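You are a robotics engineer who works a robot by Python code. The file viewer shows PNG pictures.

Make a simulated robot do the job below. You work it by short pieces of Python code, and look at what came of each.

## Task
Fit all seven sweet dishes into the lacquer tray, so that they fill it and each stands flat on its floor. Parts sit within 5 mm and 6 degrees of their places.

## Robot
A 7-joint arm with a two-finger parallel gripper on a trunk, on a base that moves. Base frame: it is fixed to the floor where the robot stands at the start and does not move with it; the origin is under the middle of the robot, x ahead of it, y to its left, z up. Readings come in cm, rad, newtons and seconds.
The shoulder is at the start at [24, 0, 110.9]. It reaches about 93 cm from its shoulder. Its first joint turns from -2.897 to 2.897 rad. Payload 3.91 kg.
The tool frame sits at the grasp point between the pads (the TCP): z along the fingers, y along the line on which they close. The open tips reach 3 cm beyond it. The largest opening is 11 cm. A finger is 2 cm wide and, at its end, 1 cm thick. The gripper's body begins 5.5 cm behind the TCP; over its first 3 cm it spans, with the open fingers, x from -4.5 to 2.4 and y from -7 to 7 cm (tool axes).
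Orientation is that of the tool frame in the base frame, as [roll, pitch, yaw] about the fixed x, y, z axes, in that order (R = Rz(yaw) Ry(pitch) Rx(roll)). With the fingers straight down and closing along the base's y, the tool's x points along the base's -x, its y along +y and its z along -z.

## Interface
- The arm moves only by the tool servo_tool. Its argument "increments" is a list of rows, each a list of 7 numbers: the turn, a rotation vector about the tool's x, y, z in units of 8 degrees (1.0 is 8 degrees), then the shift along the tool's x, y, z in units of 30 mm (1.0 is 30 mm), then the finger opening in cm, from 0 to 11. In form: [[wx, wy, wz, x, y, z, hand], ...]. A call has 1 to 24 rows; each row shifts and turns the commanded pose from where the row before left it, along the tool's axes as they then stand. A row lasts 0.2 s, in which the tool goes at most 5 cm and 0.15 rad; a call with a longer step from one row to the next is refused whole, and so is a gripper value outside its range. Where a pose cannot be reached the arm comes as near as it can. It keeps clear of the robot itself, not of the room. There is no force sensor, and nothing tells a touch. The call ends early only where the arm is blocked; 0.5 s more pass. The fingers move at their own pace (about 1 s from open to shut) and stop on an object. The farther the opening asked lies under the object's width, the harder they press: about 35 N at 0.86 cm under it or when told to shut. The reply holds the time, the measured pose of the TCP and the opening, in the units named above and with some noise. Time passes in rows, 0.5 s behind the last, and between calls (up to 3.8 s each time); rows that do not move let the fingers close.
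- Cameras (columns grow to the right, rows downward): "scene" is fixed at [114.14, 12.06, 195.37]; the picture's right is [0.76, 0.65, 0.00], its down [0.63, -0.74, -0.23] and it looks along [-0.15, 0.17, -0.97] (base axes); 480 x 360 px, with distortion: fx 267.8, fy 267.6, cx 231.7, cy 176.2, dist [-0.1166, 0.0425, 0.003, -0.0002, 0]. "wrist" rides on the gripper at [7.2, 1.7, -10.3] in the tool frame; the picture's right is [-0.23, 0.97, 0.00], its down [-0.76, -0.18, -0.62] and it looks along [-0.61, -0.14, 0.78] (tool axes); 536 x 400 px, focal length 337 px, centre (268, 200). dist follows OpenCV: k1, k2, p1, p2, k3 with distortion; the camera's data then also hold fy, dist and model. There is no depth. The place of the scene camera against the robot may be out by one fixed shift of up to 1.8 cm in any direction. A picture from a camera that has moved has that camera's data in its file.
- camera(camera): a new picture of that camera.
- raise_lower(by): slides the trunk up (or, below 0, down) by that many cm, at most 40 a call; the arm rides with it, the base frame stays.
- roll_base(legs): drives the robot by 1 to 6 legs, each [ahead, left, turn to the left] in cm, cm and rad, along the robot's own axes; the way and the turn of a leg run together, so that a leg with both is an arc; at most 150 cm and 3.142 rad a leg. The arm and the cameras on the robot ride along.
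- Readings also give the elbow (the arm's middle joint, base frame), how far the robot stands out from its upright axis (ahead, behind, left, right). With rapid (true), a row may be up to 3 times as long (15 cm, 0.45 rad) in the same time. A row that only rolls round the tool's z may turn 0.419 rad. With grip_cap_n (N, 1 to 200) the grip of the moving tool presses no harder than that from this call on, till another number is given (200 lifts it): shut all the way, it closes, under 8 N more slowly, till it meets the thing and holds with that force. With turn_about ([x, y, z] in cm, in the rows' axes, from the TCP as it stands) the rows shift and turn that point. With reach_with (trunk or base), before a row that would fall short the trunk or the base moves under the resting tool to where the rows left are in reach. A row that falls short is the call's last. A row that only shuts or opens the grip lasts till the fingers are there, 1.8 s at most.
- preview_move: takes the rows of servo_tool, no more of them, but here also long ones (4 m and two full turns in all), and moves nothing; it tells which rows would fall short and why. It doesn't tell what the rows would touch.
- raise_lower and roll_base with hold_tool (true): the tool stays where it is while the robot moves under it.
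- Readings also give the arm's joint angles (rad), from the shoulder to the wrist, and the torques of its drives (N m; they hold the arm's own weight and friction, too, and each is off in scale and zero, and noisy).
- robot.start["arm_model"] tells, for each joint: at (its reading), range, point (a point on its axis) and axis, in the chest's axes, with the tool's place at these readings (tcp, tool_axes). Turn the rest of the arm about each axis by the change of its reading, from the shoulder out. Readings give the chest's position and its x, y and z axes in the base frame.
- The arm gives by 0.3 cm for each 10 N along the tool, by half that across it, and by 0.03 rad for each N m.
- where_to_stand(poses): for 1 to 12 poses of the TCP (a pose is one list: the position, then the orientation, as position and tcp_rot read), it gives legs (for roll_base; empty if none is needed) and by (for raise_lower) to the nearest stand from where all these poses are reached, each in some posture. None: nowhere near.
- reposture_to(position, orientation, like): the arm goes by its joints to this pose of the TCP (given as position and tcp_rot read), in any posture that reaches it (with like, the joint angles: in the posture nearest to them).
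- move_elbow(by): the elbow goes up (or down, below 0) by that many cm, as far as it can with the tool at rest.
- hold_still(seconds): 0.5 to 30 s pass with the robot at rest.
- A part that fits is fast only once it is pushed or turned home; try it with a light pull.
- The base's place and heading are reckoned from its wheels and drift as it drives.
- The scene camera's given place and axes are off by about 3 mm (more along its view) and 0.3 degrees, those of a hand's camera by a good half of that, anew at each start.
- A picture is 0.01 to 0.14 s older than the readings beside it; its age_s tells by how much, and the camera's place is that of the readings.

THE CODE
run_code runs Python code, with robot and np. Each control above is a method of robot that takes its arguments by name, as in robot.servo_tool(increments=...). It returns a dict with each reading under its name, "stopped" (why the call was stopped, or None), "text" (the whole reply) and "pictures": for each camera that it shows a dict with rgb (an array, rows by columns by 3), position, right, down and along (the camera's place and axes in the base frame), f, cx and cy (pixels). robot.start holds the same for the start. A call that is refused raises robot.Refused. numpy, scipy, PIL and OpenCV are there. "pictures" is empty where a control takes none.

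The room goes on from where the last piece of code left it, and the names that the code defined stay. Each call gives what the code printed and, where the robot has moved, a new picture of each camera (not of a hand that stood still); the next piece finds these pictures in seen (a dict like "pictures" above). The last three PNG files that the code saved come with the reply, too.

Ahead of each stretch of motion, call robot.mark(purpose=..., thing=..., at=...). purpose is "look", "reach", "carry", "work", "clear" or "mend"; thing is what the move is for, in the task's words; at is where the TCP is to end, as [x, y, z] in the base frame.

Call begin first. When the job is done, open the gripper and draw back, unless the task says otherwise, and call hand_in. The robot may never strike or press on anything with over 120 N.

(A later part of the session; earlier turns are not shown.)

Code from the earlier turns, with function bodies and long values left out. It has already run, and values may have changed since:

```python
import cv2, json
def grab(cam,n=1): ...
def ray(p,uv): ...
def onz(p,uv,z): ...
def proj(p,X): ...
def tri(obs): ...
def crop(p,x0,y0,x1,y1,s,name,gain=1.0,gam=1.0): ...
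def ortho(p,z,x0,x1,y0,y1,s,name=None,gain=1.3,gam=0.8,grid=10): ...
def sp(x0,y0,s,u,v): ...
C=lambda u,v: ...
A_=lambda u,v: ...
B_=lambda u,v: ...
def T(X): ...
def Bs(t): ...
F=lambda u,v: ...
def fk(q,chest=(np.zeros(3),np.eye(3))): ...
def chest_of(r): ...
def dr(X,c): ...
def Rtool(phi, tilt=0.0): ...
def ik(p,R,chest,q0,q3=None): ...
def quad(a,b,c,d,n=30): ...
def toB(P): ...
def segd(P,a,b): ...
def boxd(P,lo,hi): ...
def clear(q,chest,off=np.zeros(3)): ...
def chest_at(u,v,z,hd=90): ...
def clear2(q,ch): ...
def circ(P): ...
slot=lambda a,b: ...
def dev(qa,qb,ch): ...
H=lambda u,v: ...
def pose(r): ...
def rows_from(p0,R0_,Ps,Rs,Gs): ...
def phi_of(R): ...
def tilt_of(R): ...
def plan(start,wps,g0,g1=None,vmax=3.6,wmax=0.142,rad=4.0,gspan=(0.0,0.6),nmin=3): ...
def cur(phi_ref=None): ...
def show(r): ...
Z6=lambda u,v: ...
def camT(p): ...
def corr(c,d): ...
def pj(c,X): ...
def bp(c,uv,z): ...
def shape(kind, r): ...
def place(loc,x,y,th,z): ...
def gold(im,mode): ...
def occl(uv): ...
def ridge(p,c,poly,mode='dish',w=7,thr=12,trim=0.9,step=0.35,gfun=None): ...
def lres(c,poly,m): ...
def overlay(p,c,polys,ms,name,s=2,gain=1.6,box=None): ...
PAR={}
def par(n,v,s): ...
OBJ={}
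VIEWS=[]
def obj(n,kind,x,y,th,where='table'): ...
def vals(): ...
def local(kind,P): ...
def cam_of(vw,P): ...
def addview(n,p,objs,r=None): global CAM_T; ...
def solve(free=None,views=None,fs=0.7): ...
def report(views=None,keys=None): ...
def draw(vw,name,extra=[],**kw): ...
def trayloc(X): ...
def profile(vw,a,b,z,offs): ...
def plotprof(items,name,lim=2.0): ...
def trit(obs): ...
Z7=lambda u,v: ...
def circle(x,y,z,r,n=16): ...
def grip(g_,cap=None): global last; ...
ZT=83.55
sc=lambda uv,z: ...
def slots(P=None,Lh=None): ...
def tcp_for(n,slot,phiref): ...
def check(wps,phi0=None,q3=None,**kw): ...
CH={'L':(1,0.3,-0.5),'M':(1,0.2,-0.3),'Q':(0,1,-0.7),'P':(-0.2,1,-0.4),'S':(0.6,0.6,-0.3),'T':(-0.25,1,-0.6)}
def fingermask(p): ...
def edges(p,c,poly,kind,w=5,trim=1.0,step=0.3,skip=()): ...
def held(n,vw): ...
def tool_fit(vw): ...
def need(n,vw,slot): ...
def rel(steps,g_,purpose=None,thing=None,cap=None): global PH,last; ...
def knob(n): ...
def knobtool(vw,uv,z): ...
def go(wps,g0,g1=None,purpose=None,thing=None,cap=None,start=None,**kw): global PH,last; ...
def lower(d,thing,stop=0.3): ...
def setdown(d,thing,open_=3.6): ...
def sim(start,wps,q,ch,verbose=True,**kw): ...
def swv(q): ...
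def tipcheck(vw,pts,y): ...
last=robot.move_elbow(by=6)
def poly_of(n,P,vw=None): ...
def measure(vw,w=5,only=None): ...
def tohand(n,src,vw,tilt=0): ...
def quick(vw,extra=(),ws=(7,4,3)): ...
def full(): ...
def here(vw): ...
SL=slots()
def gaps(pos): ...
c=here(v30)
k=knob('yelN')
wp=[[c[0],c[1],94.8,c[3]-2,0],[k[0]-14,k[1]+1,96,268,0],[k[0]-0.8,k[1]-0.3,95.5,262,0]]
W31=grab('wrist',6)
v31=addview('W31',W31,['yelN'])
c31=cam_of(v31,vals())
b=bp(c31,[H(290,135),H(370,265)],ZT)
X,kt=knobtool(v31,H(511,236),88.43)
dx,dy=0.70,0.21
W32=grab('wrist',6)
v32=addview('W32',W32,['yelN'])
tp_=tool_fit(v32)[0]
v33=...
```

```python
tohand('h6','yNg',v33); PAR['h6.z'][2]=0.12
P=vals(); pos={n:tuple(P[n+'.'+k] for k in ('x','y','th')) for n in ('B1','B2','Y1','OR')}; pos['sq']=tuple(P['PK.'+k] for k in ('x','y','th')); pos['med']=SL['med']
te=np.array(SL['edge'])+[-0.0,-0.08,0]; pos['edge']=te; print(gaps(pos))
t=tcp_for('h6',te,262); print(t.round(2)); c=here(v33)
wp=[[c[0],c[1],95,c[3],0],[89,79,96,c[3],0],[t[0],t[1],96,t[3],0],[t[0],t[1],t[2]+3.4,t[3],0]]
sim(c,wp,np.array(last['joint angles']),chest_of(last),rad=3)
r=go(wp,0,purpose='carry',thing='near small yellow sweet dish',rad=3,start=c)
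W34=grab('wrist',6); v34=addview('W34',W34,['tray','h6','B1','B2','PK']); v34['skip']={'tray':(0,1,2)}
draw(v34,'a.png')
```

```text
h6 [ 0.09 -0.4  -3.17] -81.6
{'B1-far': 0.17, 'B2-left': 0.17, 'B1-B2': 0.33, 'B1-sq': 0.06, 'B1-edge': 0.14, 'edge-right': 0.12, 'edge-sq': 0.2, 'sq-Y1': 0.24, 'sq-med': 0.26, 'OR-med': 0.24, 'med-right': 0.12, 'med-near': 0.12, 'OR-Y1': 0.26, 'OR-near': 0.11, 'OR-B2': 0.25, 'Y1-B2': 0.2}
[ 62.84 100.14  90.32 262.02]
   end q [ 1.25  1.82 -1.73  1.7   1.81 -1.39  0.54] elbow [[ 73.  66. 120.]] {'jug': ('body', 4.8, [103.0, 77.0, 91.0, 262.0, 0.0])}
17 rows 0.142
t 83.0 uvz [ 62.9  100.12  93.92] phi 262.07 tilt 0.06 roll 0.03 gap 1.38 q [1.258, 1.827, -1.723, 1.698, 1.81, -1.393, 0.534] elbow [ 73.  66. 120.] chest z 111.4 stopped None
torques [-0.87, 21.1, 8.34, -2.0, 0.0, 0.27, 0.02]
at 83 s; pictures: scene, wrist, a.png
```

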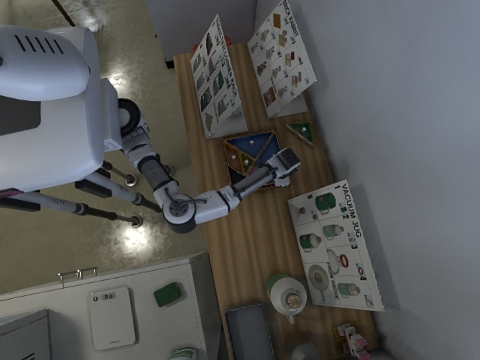

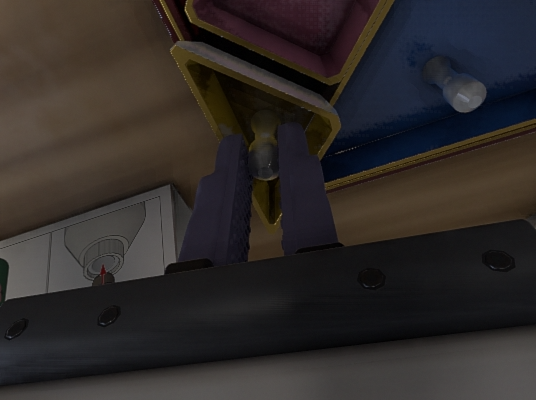

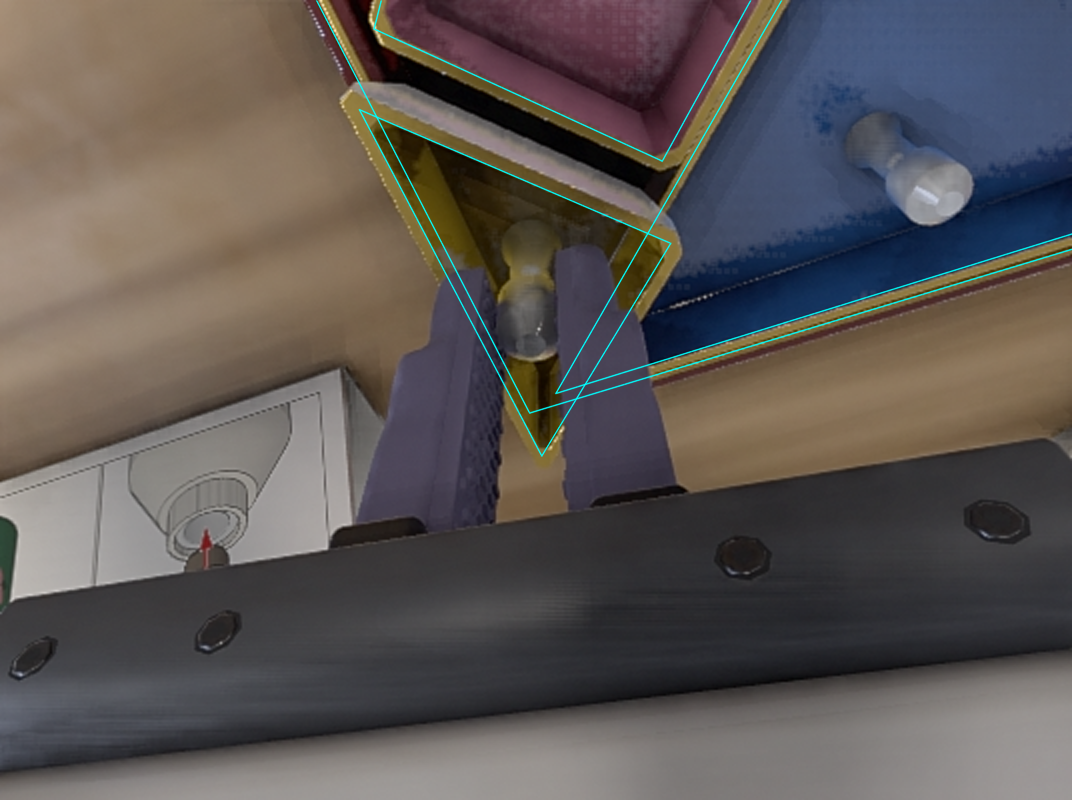

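```python
_measure=measure
def measure(vw,w=5,only=None):
    _measure(vw,w,only)
    hs=[o.split(':')[0] for o in vw['objs'] if OBJ[o.split(':')[0]]['where']=='hand']
    if hs:
        P=vals(); c=cam_of(vw,P); X=poly_of(hs[0]+':o',P,vw); uv=pj(c,np.r_[X,X-[0,0,2.8]]); hull=cv2.convexHull(uv.astype(np.float32))
        for o in only or vw['objs']:
            if o.split(':')[0]!=hs[0] and len(vw['m'][o]):
                m=vw['m'][o]; vw['m'][o]=m[[cv2.pointPolygonTest(hull,(float(a[1]),float(a[2])),True)<-4 for a in m]]
v34['objs']=['tray','trayO','h6','B1','PK']; v34['skip']['trayO']=(1,2,3)
quick(v34,['h6'],(5,4,3)); report([v34],['h6.'+k for k in ('x','y','z','th','a','b')]); d=need('h6',v34,te); draw(v34,'a.png')
```

```text
W34 tray [(3, 3, -0.22)] mad 0.22
W34 trayO [(0, 40, -0.17)] mad 0.19
W34 h6 [(0, 17, 0.03), (1, 12, 0.05), (2, 4, 0.14)] mad 0.07
W34 B1 [(0, 15, -0.52), (1, 38, -0.04)] mad 0.1
W34 PK [(0, 10, 0.83), (3, 19, 0.12)] mad 0.2
{'h6.x': (0.08, 0.035), 'h6.y': (-0.43, 0.023), 'h6.z': (3.12, 0.074), 'h6.th': (-81.57, 0.347), 'h6.a': (0.01, 0.766), 'h6.b': (0.01, 0.71)}
need du,dv,dz,dphi [ 0.04  0.13 -3.56  0.07] rim z [90.69 90.71 90.72] tool [ 62.81 100.    93.83]
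at 83 s; pictures: a.png
```

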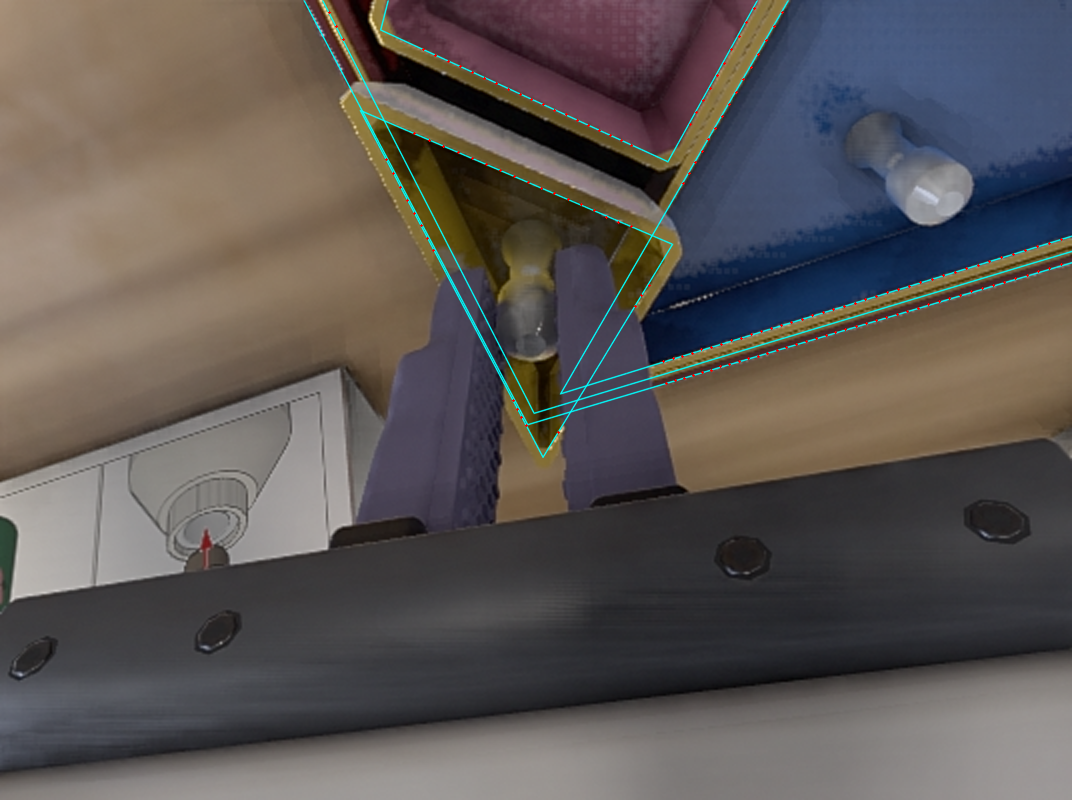

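```python
lower(d,'near small yellow sweet dish',0.02)
W35=grab('wrist',6); v35=addview('W35',W35,['trayO','h6','B1','PK']); v35['skip']={'trayO':(1,2)}
quick(v35,[],(5,4,3)); report([v35],['h6.x']); d=need('h6',v35,te); draw(v35,'a.png')
```

```text
t 84.4 uvz [ 63.04 100.46  90.47] phi 262.07 tilt 0.06 roll 0.15 gap 1.38 q [1.239, 1.775, -1.775, 1.686, 1.758, -1.349, 0.539] elbow [ 73.  67. 118.] chest z 111.68 stopped None
torques [-0.72, 20.0, 7.13, -1.24, -0.13, 0.52, -0.01]
W35 trayO [(0, 34, -0.7), (3, 26, 1.05)] mad 0.72
W35 h6 [(0, 17, 0.04), (1, 12, 0.02), (2, 3, 0.5)] mad 0.07
W35 B1 [(0, 24, -0.5), (1, 32, 0.27)] mad 0.31
W35 PK [(0, 10, -0.73)] mad 0.73
{'h6.x': (0.08, 0.035)}
need du,dv,dz,dphi [-0.12 -0.21 -0.08 -0.1 ] rim z [87.23 87.23 87.24] tool [ 62.98 100.34  90.35]
at 84 s; pictures: scene, wrist, a.png
```

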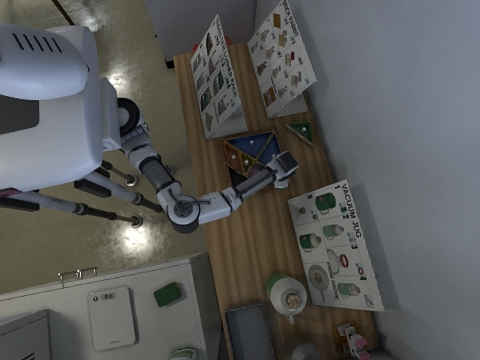

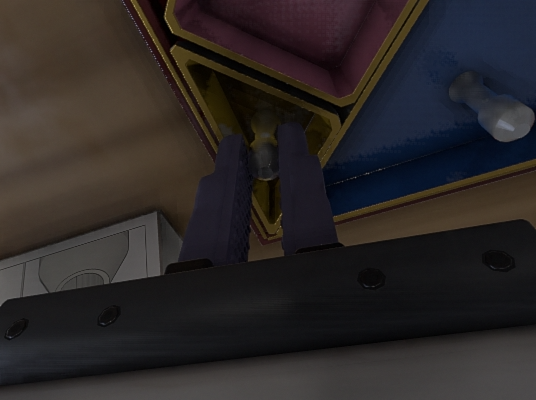

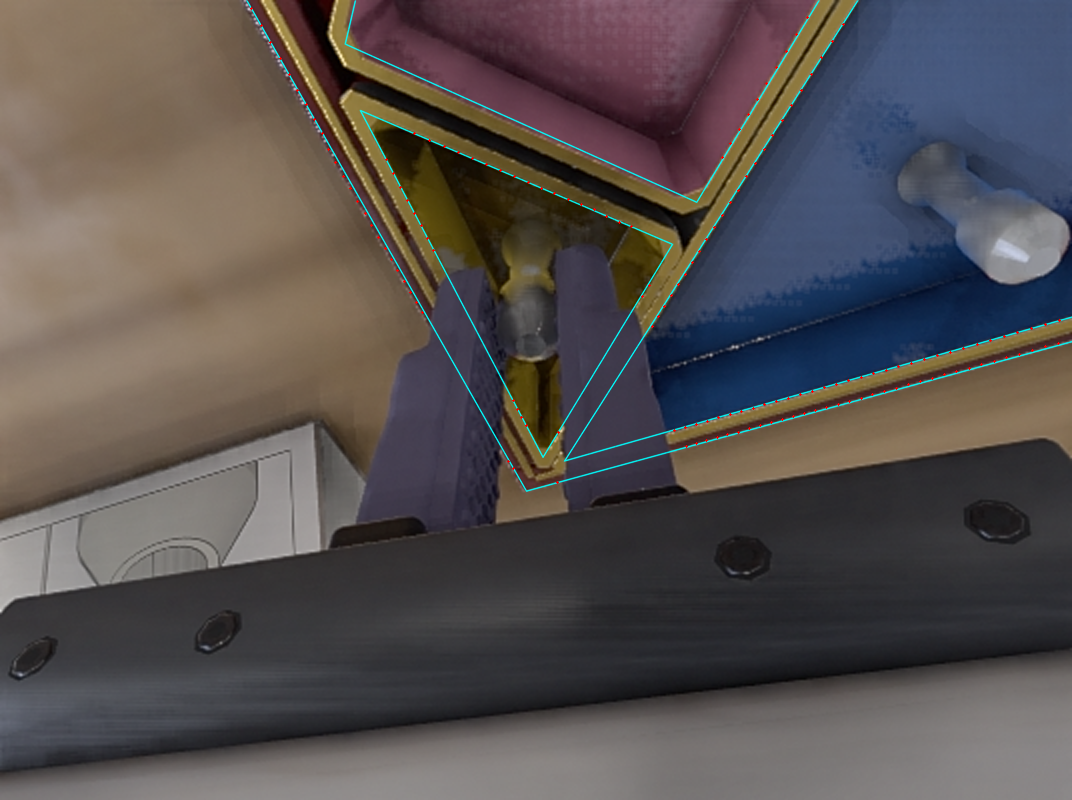

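```python
setdown((-0.07,-0.17,-0.1,0),'near small yellow sweet dish',3.2)
W36=grab('wrist',6); obj('Y2','S',*te,'tray'); obj('B1b','L',*[vals()['B1.'+k] for k in ('x','y','th')],'tray')
for k in ('x','y'): PAR['B1b.'+k][2]=0.1
VIEWS.remove(v35)
v36=addview('W36',W36,['trayO','Y2','B1b','PK']); v36['skip']={'trayO':(1,2)}
quick(v36,['Y2','B1b'],(6,4,3)); report([v36],['Y2.x','Y2.y','Y2.th','B1b.x','B1b.y','B1b.th']); print(np.round(SL['edge'],2),tool_fit(v36)[0].round(2)); draw(v36,'a.png',gain=2.2)
```

```text
t 84.9 uvz [ 63.07 100.34  90.43] phi 262.13 tilt -0.11 roll -0.09 gap 1.38 q [1.244, 1.777, -1.773, 1.696, 1.754, -1.346, 0.545] elbow [ 74.  66. 118.] chest z 111.63 stopped None
torques [-0.81, 19.23, 5.67, -0.33, 0.16, -0.23, 0.0]
t 85.7 uvz [ 62.92 100.17  90.11] phi 262.13 tilt -0.11 roll -0.09 gap 3.2 q [1.246, 1.773, -1.777, 1.7, 1.749, -1.342, 0.548] elbow [ 74.  67. 118.] chest z 111.58 stopped None
W36 trayO [(0, 34, -0.16), (3, 31, 0.22)] mad 0.21
W36 Y2 [(0, 14, 0.21), (1, 18, 0.2), (2, 10, 0.91)] mad 0.32
W36 B1b [(0, 27, 0.01), (1, 28, 0.02)] mad 0.12
W36 PK [(0, 11, 0.31), (3, 19, 0.29)] mad 0.31
{'Y2.x': (62.51, 0.019), 'Y2.y': (100.25, 0.03), 'Y2.th': (180.59, 0.306), 'B1b.x': (53.36, 0.025), 'B1b.y': (101.13, 0.022), 'B1b.th': (270.76, 0.192)}
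[ 62.43 100.19 180.42] [ 62.88 100.09  90.09]
at 86 s; pictures: scene, wrist, a.png
```

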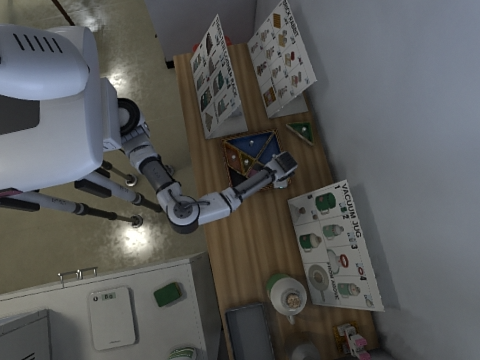

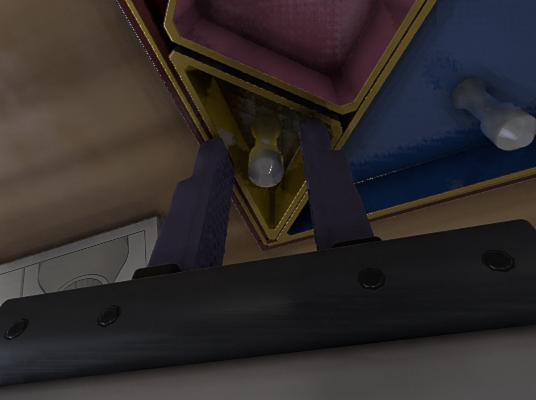

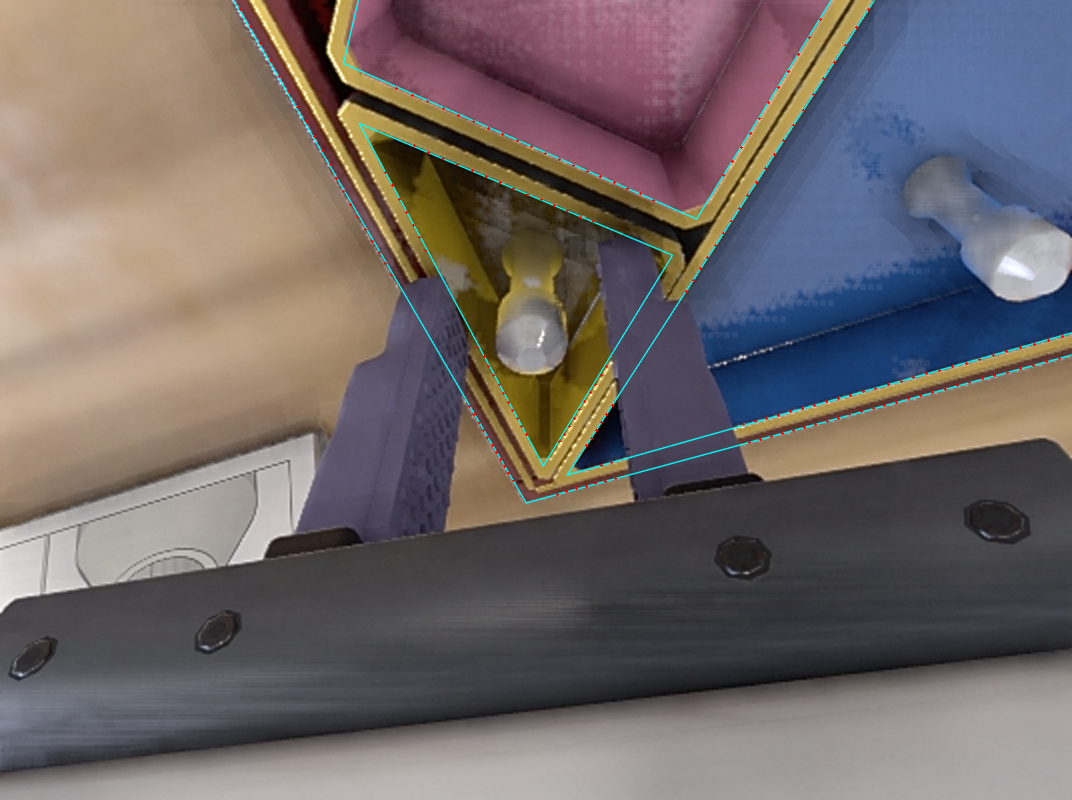

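```python
c=here(v36); print(c.round(2))
wp=[[c[0],c[1],94.8,c[3],0],[47,112.5,95,270,0],[44,117,94.6,270,0]]
q=sim(c,wp,np.array(last['joint angles']),chest_of(last),rad=2.4); sim(wp[-1],[[43.7,118.1,89.5,270,0]],q,chest_of(last))
r=go(wp,3.2,3.6,purpose='reach',thing='green sweet dish',rad=2.4,start=c,vmax=3.2)
W37=grab('wrist',6); S7=grab('scene',6)
par('rM',3.02,0.06); obj('green','M',43.7-0.66*0.6,118.1+0.66*0.8,127.5); v37=addview('W37',W37,['green']); draw(v37,'a.png'); crop(S7,220,80,360,200,7,'b.png',1.3,0.8)
```

```text
[ 6.2880e+01  1.0009e+02  9.0090e+01  2.6209e+02 -8.0000e-02]
   end q [ 0.57  1.74 -1.75  1.09  1.81 -1.49  0.49] elbow [[ 58.  84. 117.]] {'s2': ('body', 2.8, [44.0, 117.0, 95.0, 270.0, 0.0]), 'wall': ('wrist', 3.3, [44.0, 117.0, 95.0, 270.0, 0.0])}
   end q [ 0.53  1.67 -1.79  1.02  1.77 -1.43  0.46] elbow [[ 57.  85. 114.]] {'s2': ('body', 2.7, [44.0, 118.0, 92.0, 270.0, 0.0]), 'wall': ('wrist', 2.2, [44.0, 118.0, 90.0, 270.0, 0.0])}
12 rows 0.142
t 88.6 uvz [ 44.16 117.21  94.78] phi 269.75 tilt 0.23 roll -0.15 gap 3.61 q [0.572, 1.74, -1.731, 1.075, 1.798, -1.518, 0.485] elbow [ 58.  84. 116.] chest z 110.98 stopped None
torques [-1.0, 26.78, 6.79, -1.73, -0.02, 0.39, -0.01]
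at 89 s; pictures: scene, wrist, a.png, b.png
```

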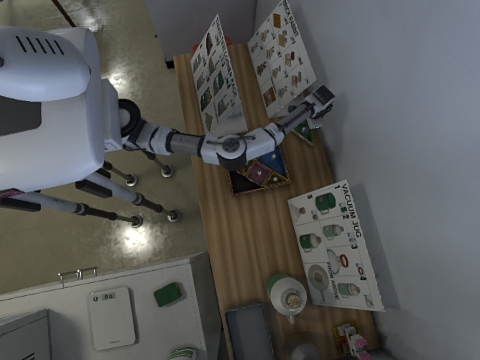

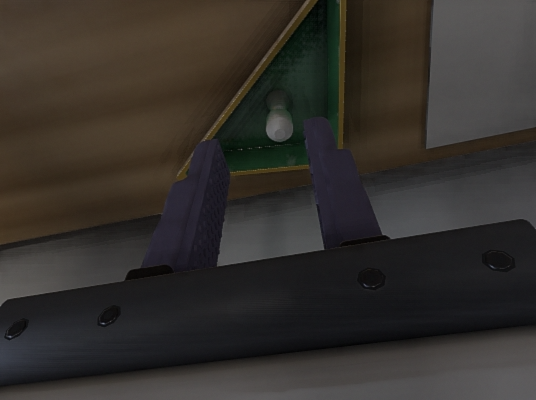

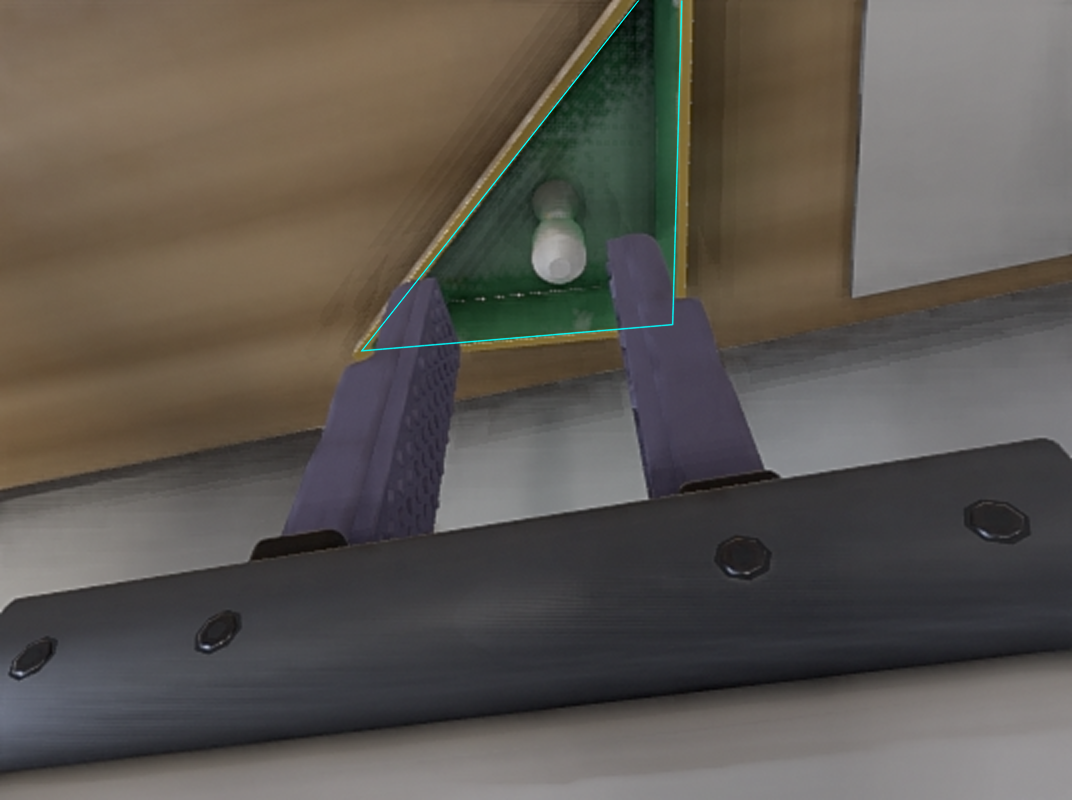

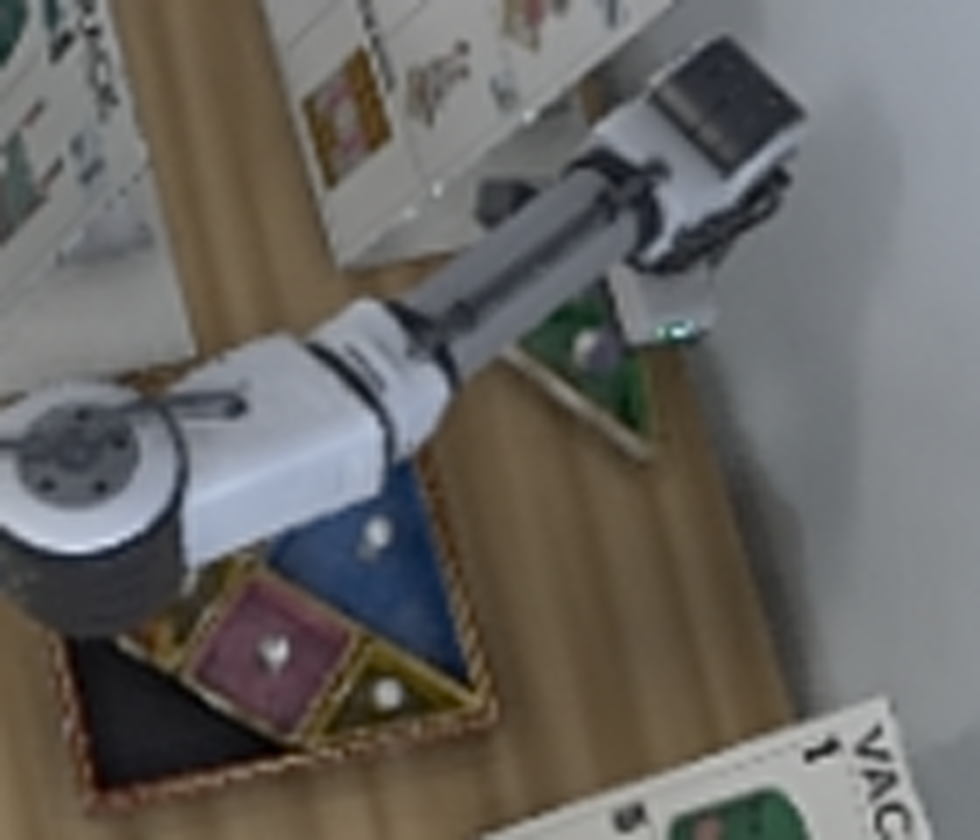

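```python
CH['M']=(1,-0.3,-0.3)
quick(v37,['green'],(7,4,3)); report([v37],['green.x','green.y','green.th'])
X,kt=knobtool(v37,H(560,269),88.43); tp_=tool_fit(v37)[0]; print(X.round(2),knob('green').round(2),tp_.round(2))
print('back edge',bp(cam_of(v37,vals()),[H(5,490),H(600,370),H(1060,282)],ZT).round(1).tolist(),'sign plate',bp(cam_of(v37,vals()),[H(853,296),H(865,5)],83.8).round(1).tolist())
kk=(X[:2]+knob('green'))/2; dx,dy=kk-tp_[:2]; dz=89.55-tp_[2]; print(dx,dy,dz)
rel([(dx*0.4,dy*0.4,dz*0.12,0),(dx*0.9,dy*0.9,dz*0.4,0),(dx,dy,dz*0.7,0),(dx,dy,dz*0.92,0),(dx,dy,dz,0)],3.4,'reach','green sweet dish')
W38=grab('wrist',6); v38=addview('W38',W38,['green']); quick(v38,[],(7,4,3)); report([v38],['green.x']); tp_=tool_fit(v38)[0]; print(tp_.round(2)); draw(v38,'a.png')
```

```text
W37 green [(0, 24, 0.02), (1, 30, -0.02), (2, 17, -0.07)] mad 0.07
{'green.x': (43.26, 0.054), 'green.y': (118.64, 0.054), 'green.th': (128.33, 0.23)}
[ 43.67 118.2   88.43] [ 43.66 118.13] [ 44.16 117.06  94.67]
back edge [[71.1, 125.8, 83.6], [43.5, 125.4, 83.6], [26.8, 125.3, 83.6]] sign plate [[34.1, 124.0, 83.8], [34.2, 114.7, 83.8]]
-0.4961450536342369 1.103278228938521 -5.118718694248287
t 90.2 uvz [ 43.45 118.34  89.53] phi 269.69 tilt -0.06 roll -0.15 gap 3.38 q [0.529, 1.648, -1.765, 1.014, 1.735, -1.449, 0.471] elbow [ 56.  85. 114.] chest z 111.68 stopped None
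torques [-0.78, 27.71, 6.94, -0.95, 0.03, 0.19, -0.05]
W38 green [(0, 19, 0.01), (1, 36, -0.12), (2, 14, -0.17)] mad 0.16
{'green.x': (43.26, 0.054)}
[ 43.59 118.32  89.46]
at 90 s; pictures: scene, wrist, a.png
```

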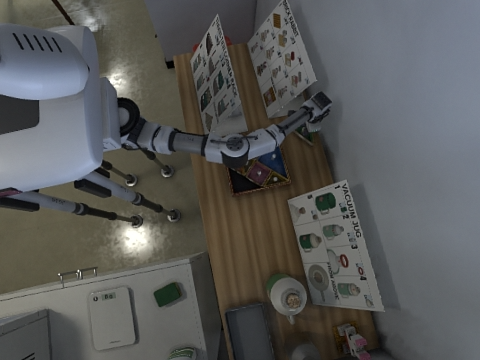

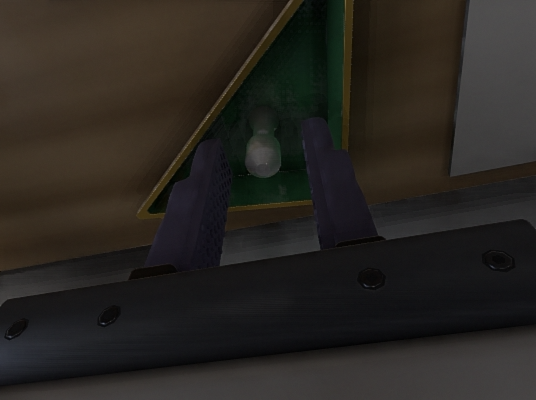

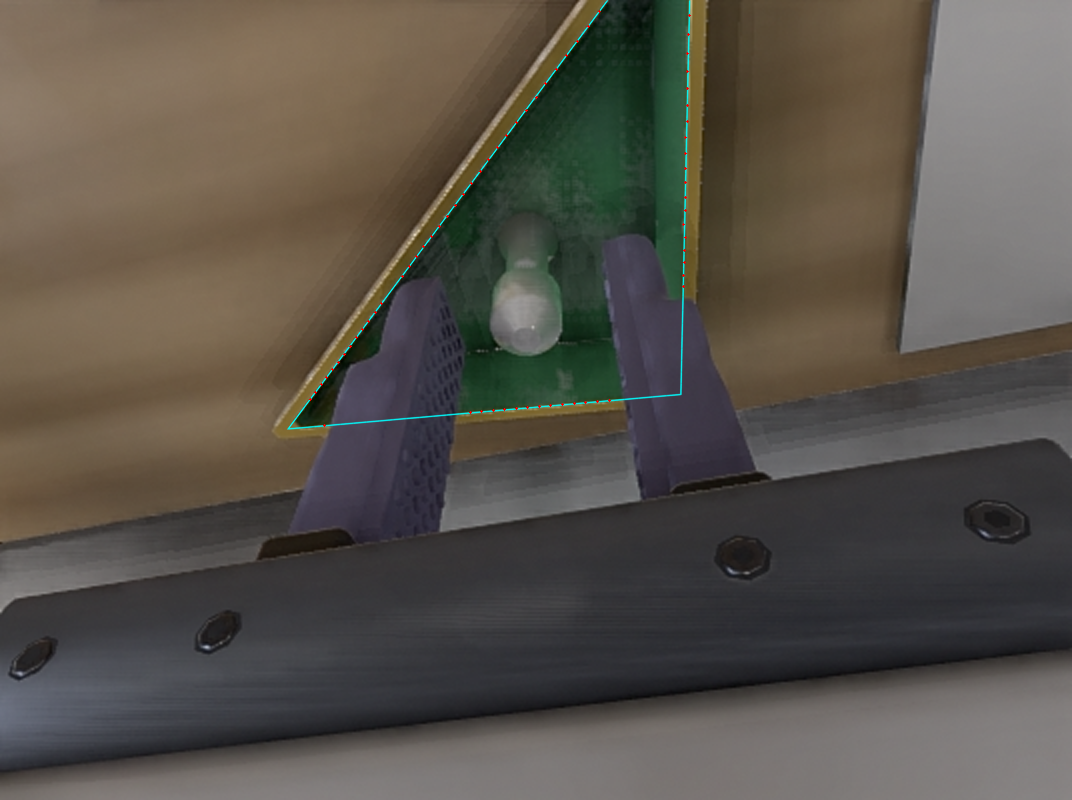

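```python
grip(0,cap=30)
W39=grab('wrist',6); obj('grg','M',*[vals()['green.'+k] for k in ('x','y','th')]); v39=addview('W39',W39,['grg'])
for i in range(6): PAR['W39.%d'%i][0]=PAR['W39.%d'%i][1]=PAR['W38.%d'%i][0]
quick(v39,['grg'],(6,4,3)); report([v39],['grg.x','grg.y','grg.th']); print(tool_fit(v39)[0].round(2))
tohand('h7','grg',v39); t=tcp_for('h7',SL['med'],457); print(t.round(2)); c=here(v39)
wp=[[c[0]+0.3,c[1]-0.8,96.3,c[3],0],[48.5,109,96.5,c[3]+35,0],[t[0],t[1],96.5,t[3]-6,0],[t[0],t[1],t[2]+3.5,t[3],0]]
sim(c,wp,np.array(last['joint angles']),chest_of(last),rad=2)
X,_=plan(c,wp,0,rad=2,wmax=0.18); print(len(X))
rows=rows_from(Bs(c[:3]),Rtool(c[3],c[4]),[Bs(x[:3]) for x in X],[Rtool(x[3],x[4]) for x in X],[0]*len(X))
print(robot.preview_move(increments=rows[:24])['text'])
```

```text
t 91.4 uvz [ 43.46 118.34  89.54] phi 269.69 tilt -0.17 roll -0.09 gap 1.44 q [0.529, 1.648, -1.763, 1.016, 1.735, -1.447, 0.471] elbow [ 56.  85. 114.] chest z 111.68 stopped None
W39 grg [(0, 26, 0.01), (1, 38, -0.01), (2, 9, -0.0)] mad 0.08
{'grg.x': (43.22, 0.048), 'grg.y': (118.65, 0.047), 'grg.th': (128.39, 0.151)}
[ 43.6  118.31  89.48]
h7 [-0.32 -0.4  -3.1 ] -141.17
[ 61.1   86.37  90.25 456.59]
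   end q [ 1.61  1.61 -1.52  2.17  1.63 -1.59 -2.69] elbow [[ 77.  54. 113.]] {'s2': ('body', 2.5, [44.0, 118.0, 91.0, 270.0, -0.0]), 'wall': ('wrist', 2.2, [44.0, 118.0, 91.0, 270.0, -0.0])}
22
every row is in reach
at 91 s; pictures: scene, wrist
```

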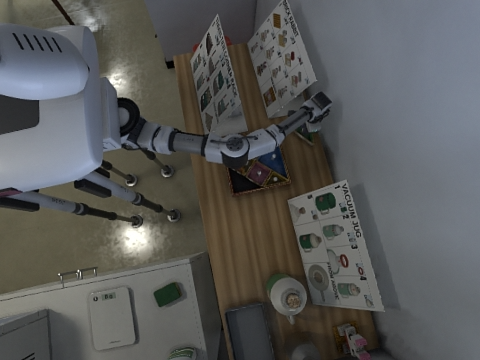

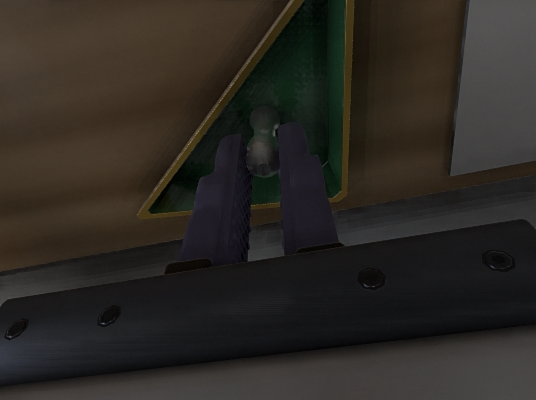

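```python
r=go(wp,0,purpose='carry',thing='green sweet dish',rad=2,start=c)
W40=grab('wrist',6); v40=addview('W40',W40,['tray','h7','OR','PK']); v40['skip']={'tray':(0,1)}
draw(v40,'a.png',extra=[poly_of('Y1:o',vals())])
```

```text
24 rows 0.162
t 96.8 uvz [61.21 86.34 93.79] phi 96.82 tilt -0.23 roll 0.03 gap 1.44 q [1.606, 1.618, -1.511, 2.168, 1.644, -1.599, -2.702] elbow [ 77.  54. 113.] chest z 111.33 stopped None
torques [-1.16, 17.06, 7.99, -0.58, -0.08, 0.1, 0.02]
at 97 s; pictures: scene, wrist, a.png
```

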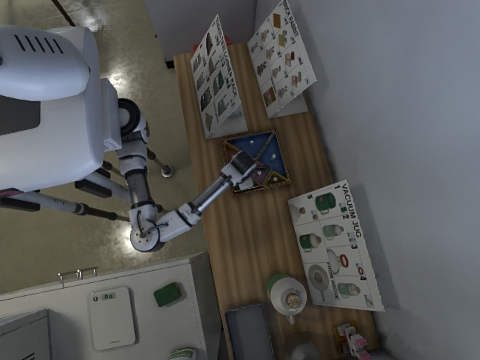

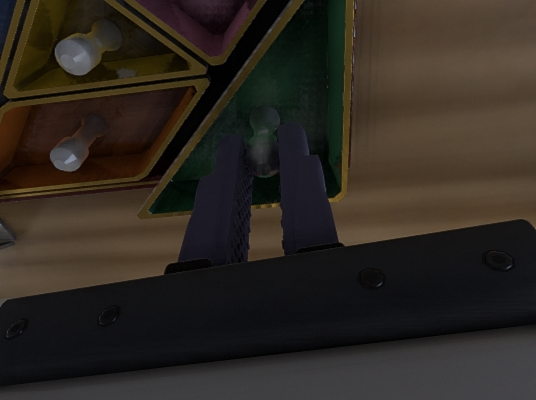

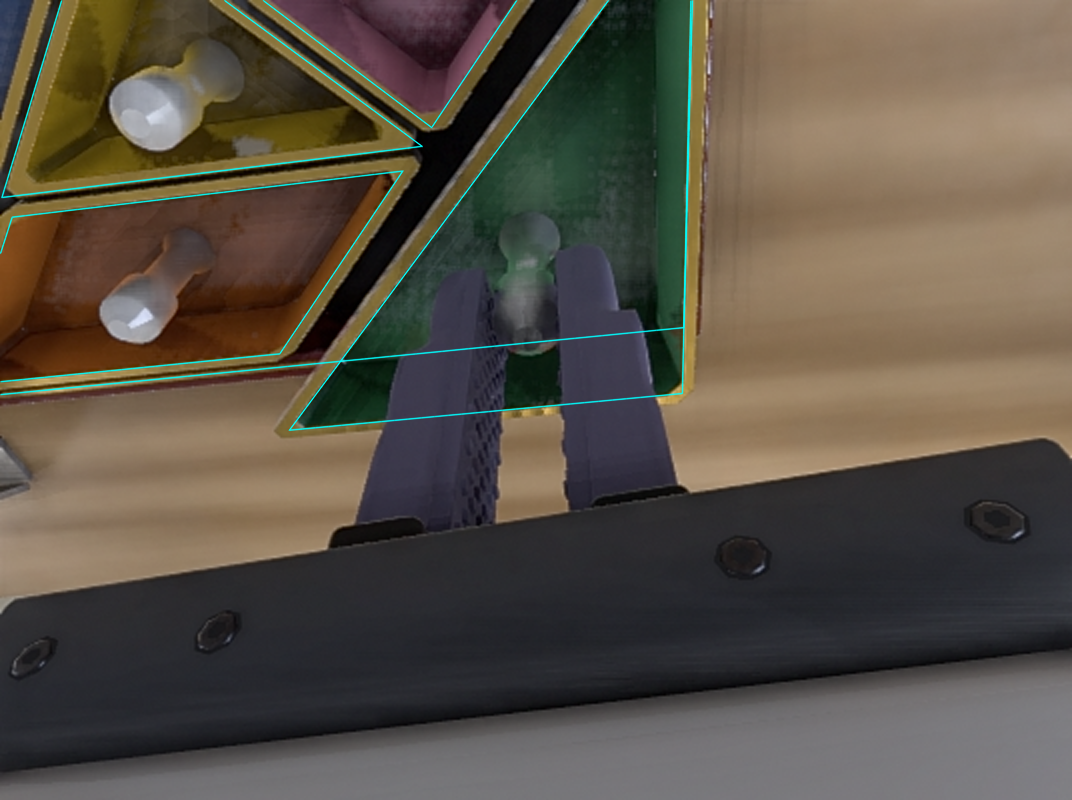

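```python
v40['objs']=['trayO','h7','OR','PK']; v40['skip']={'trayO':(0,1,3)}
quick(v40,['h7'],(5,4,3)); report([v40],['h7.'+k for k in ('x','y','z','th','a','b')]); d=need('h7',v40,SL['med']); draw(v40,'a.png',extra=[poly_of('Y1:o',vals())])
```

```text
W40 trayO [(2, 32, 0.33)] mad 0.33
W40 h7 [(0, 26, 0.01), (1, 38, 0.01), (2, 9, -0.05)] mad 0.09
W40 OR [(0, 29, 0.13), (2, 26, 0.03), (3, 18, -0.12)] mad 0.12
W40 PK [(1, 11, -0.83), (2, 8, 0.19)] mad 0.7
{'h7.x': (-0.32, 0.018), 'h7.y': (-0.4, 0.016), 'h7.z': (3.1, 0.048), 'h7.th': (-141.26, 0.167), 'h7.a': (-0.13, 0.565), 'h7.b': (0.07, 0.689)}
need du,dv,dz,dphi [-0.09  0.19 -3.46  0.  ] rim z [90.64 90.56 90.62] tool [61.2  86.2  93.71]
at 97 s; pictures: a.png
```

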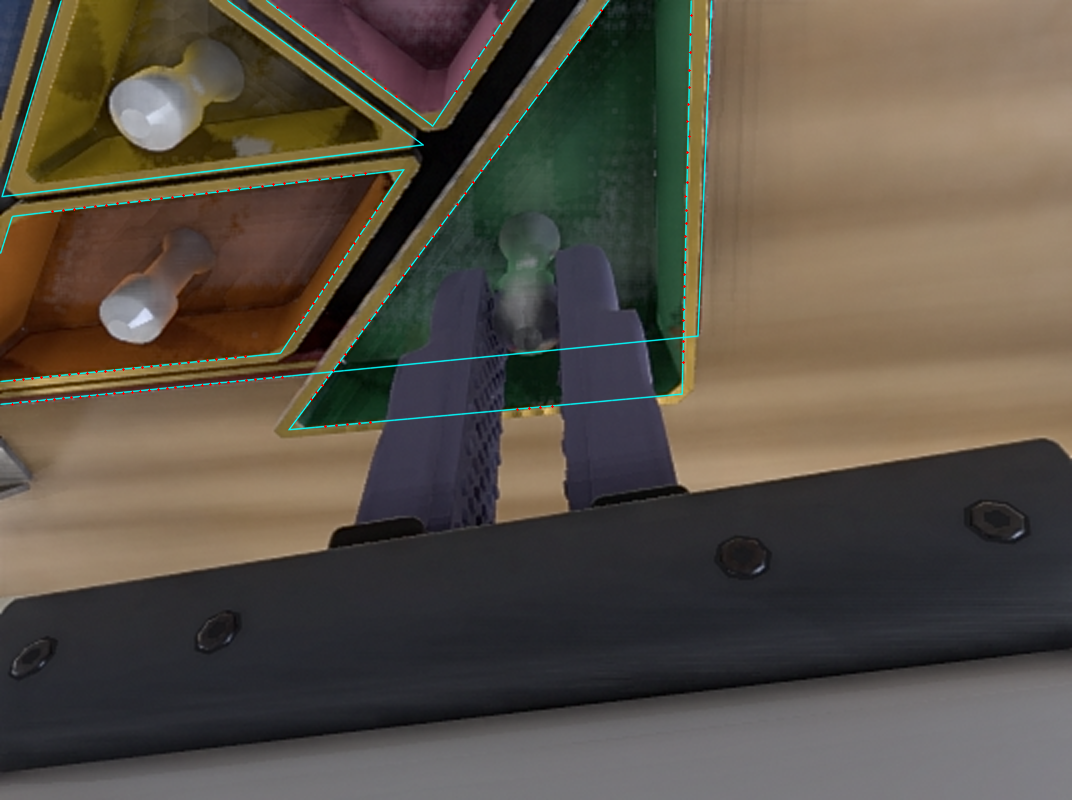

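```python
d2=d.copy(); d2[1]-=0.04
lower(d2,'green sweet dish',0.05)
W41=grab('wrist',6); v41=addview('W41',W41,['trayO','h7','OR','PK']); v41['skip']={'trayO':(0,1)}
quick(v41,[],(5,4,3)); report([v41],['h7.x']); d=need('h7',v41,SL['med']); draw(v41,'a.png',extra=[poly_of('Y1:o',vals())])
```

```text
t 98.1 uvz [61.11 86.55 90.45] phi 96.82 tilt -0.23 roll 0.15 gap 1.44 q [1.6, 1.607, -1.573, 2.168, 1.602, -1.555, -2.698] elbow [ 77.  54. 112.] chest z 110.45 stopped None
torques [-0.7, 16.71, 7.69, 0.41, -0.11, 0.39, 0.01]
W41 trayO [(2, 40, 0.17), (3, 29, -0.24)] mad 0.24
W41 h7 [(0, 26, -0.01), (1, 38, 0.01), (2, 9, -0.04)] mad 0.09
W41 OR [(0, 26, 0.05), (2, 20, -0.15), (3, 18, -0.07)] mad 0.08
W41 PK [(1, 14, -0.21), (2, 10, 0.49)] mad 0.28
{'h7.x': (-0.32, 0.018)}
need du,dv,dz,dphi [-0.02  0.07 -0.11 -0.09] rim z [87.3  87.21 87.27] tool [61.12 86.32 90.36]
at 98 s; pictures: scene, wrist, a.png
```

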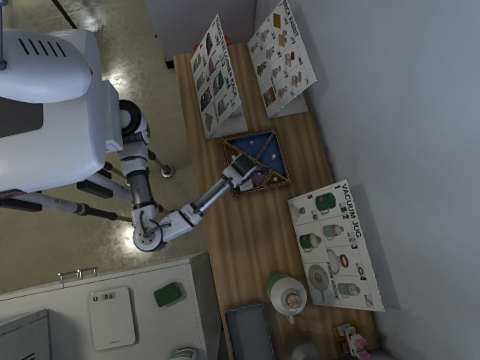

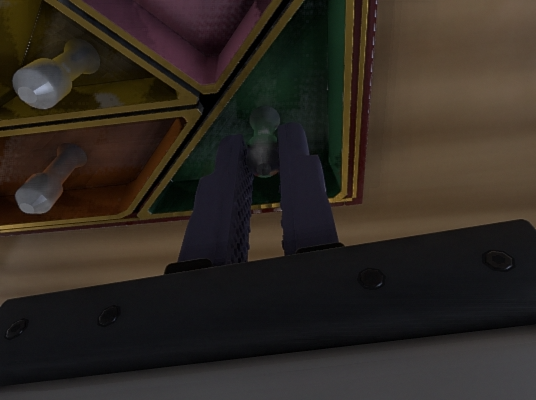

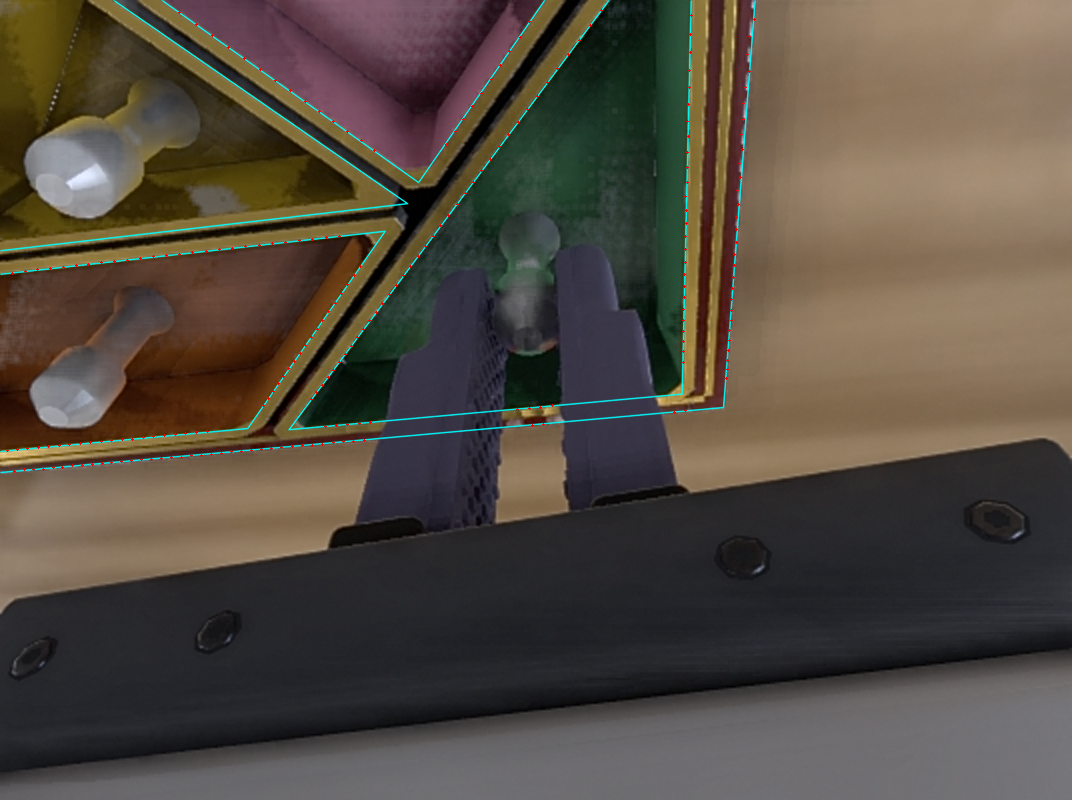

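```python
setdown((0,0.05,-0.12,0),'green sweet dish',3.4)
W42=grab('wrist',6); obj('GR','M',*SL['med'],'tray'); v42=addview('W42',W42,['trayO','GR','OR','PK']); v42['skip']={'trayO':(0,1)}
quick(v42,['GR'],(5,3)); report([v42],['GR.x','GR.y','GR.th']); print(np.round(SL['med'],2))
c=here(v42)
wp=[[c[0],c[1],95.5,c[3],0],[67,90,108,372,0]]
sim(c,wp,np.array(last['joint angles']),chest_of(last),rad=2)
r=go(wp,3.4,11,purpose='clear',thing='lacquer tray',rad=2,start=c,gspan=(0.3,0.6))
W43=grab('wrist',8); S8=grab('scene',10)
crop(W43,0,0,536,300,2,'a.png',1.8,0.8); crop(S8,160,0,400,330,4,'b.png',1.3,0.8)
```

```text
t 98.7 uvz [61.02 86.57 90.36] phi 96.82 tilt -0.23 roll 0.03 gap 1.44 q [1.597, 1.606, -1.574, 2.164, 1.599, -1.553, -2.697] elbow [ 77.  54. 112.] chest z 110.45 stopped None
torques [-0.51, 17.63, 8.1, -0.04, 0.1, 0.27, 0.02]
t 99.5 uvz [61.01 86.58 90.36] phi 96.82 tilt -0.23 roll 0.03 gap 3.42 q [1.595, 1.606, -1.574, 2.164, 1.599, -1.553, -2.695] elbow [ 77.  54. 112.] chest z 110.45 stopped None
W42 trayO [(2, 41, 0.31), (3, 28, 0.12)] mad 0.4
W42 GR [(0, 19, 0.09), (1, 36, 0.05), (2, 13, 0.21)] mad 0.11
W42 OR [(0, 26, 0.22), (2, 20, 0.01), (3, 18, -0.35)] mad 0.19
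W42 PK [(1, 15, -0.25), (2, 11, 0.22)] mad 0.24
{'GR.x': (61.47, 0.016), 'GR.y': (86.17, 0.018), 'GR.th': (315.55, 0.151)}
[ 61.53  86.1  315.42]
   end q [ 1.59  1.94 -1.37  1.84  1.98 -1.66 -1.48] elbow [[ 75.  55. 124.]] {}
14 rows 0.142
t 102.6 uvz [ 67.15  90.17 108.06] phi 11.74 tilt -0.11 roll -0.03 gap 10.98 q [1.58, 1.929, -1.365, 1.833, 1.972, -1.663, -1.47] elbow [ 75.  55. 124.] chest z 110.5 stopped None
torques [-1.19, 18.3, 7.63, -3.05, 0.04, 0.16, -0.03]
at 103 s; pictures: scene, wrist, a.png, b.png
```

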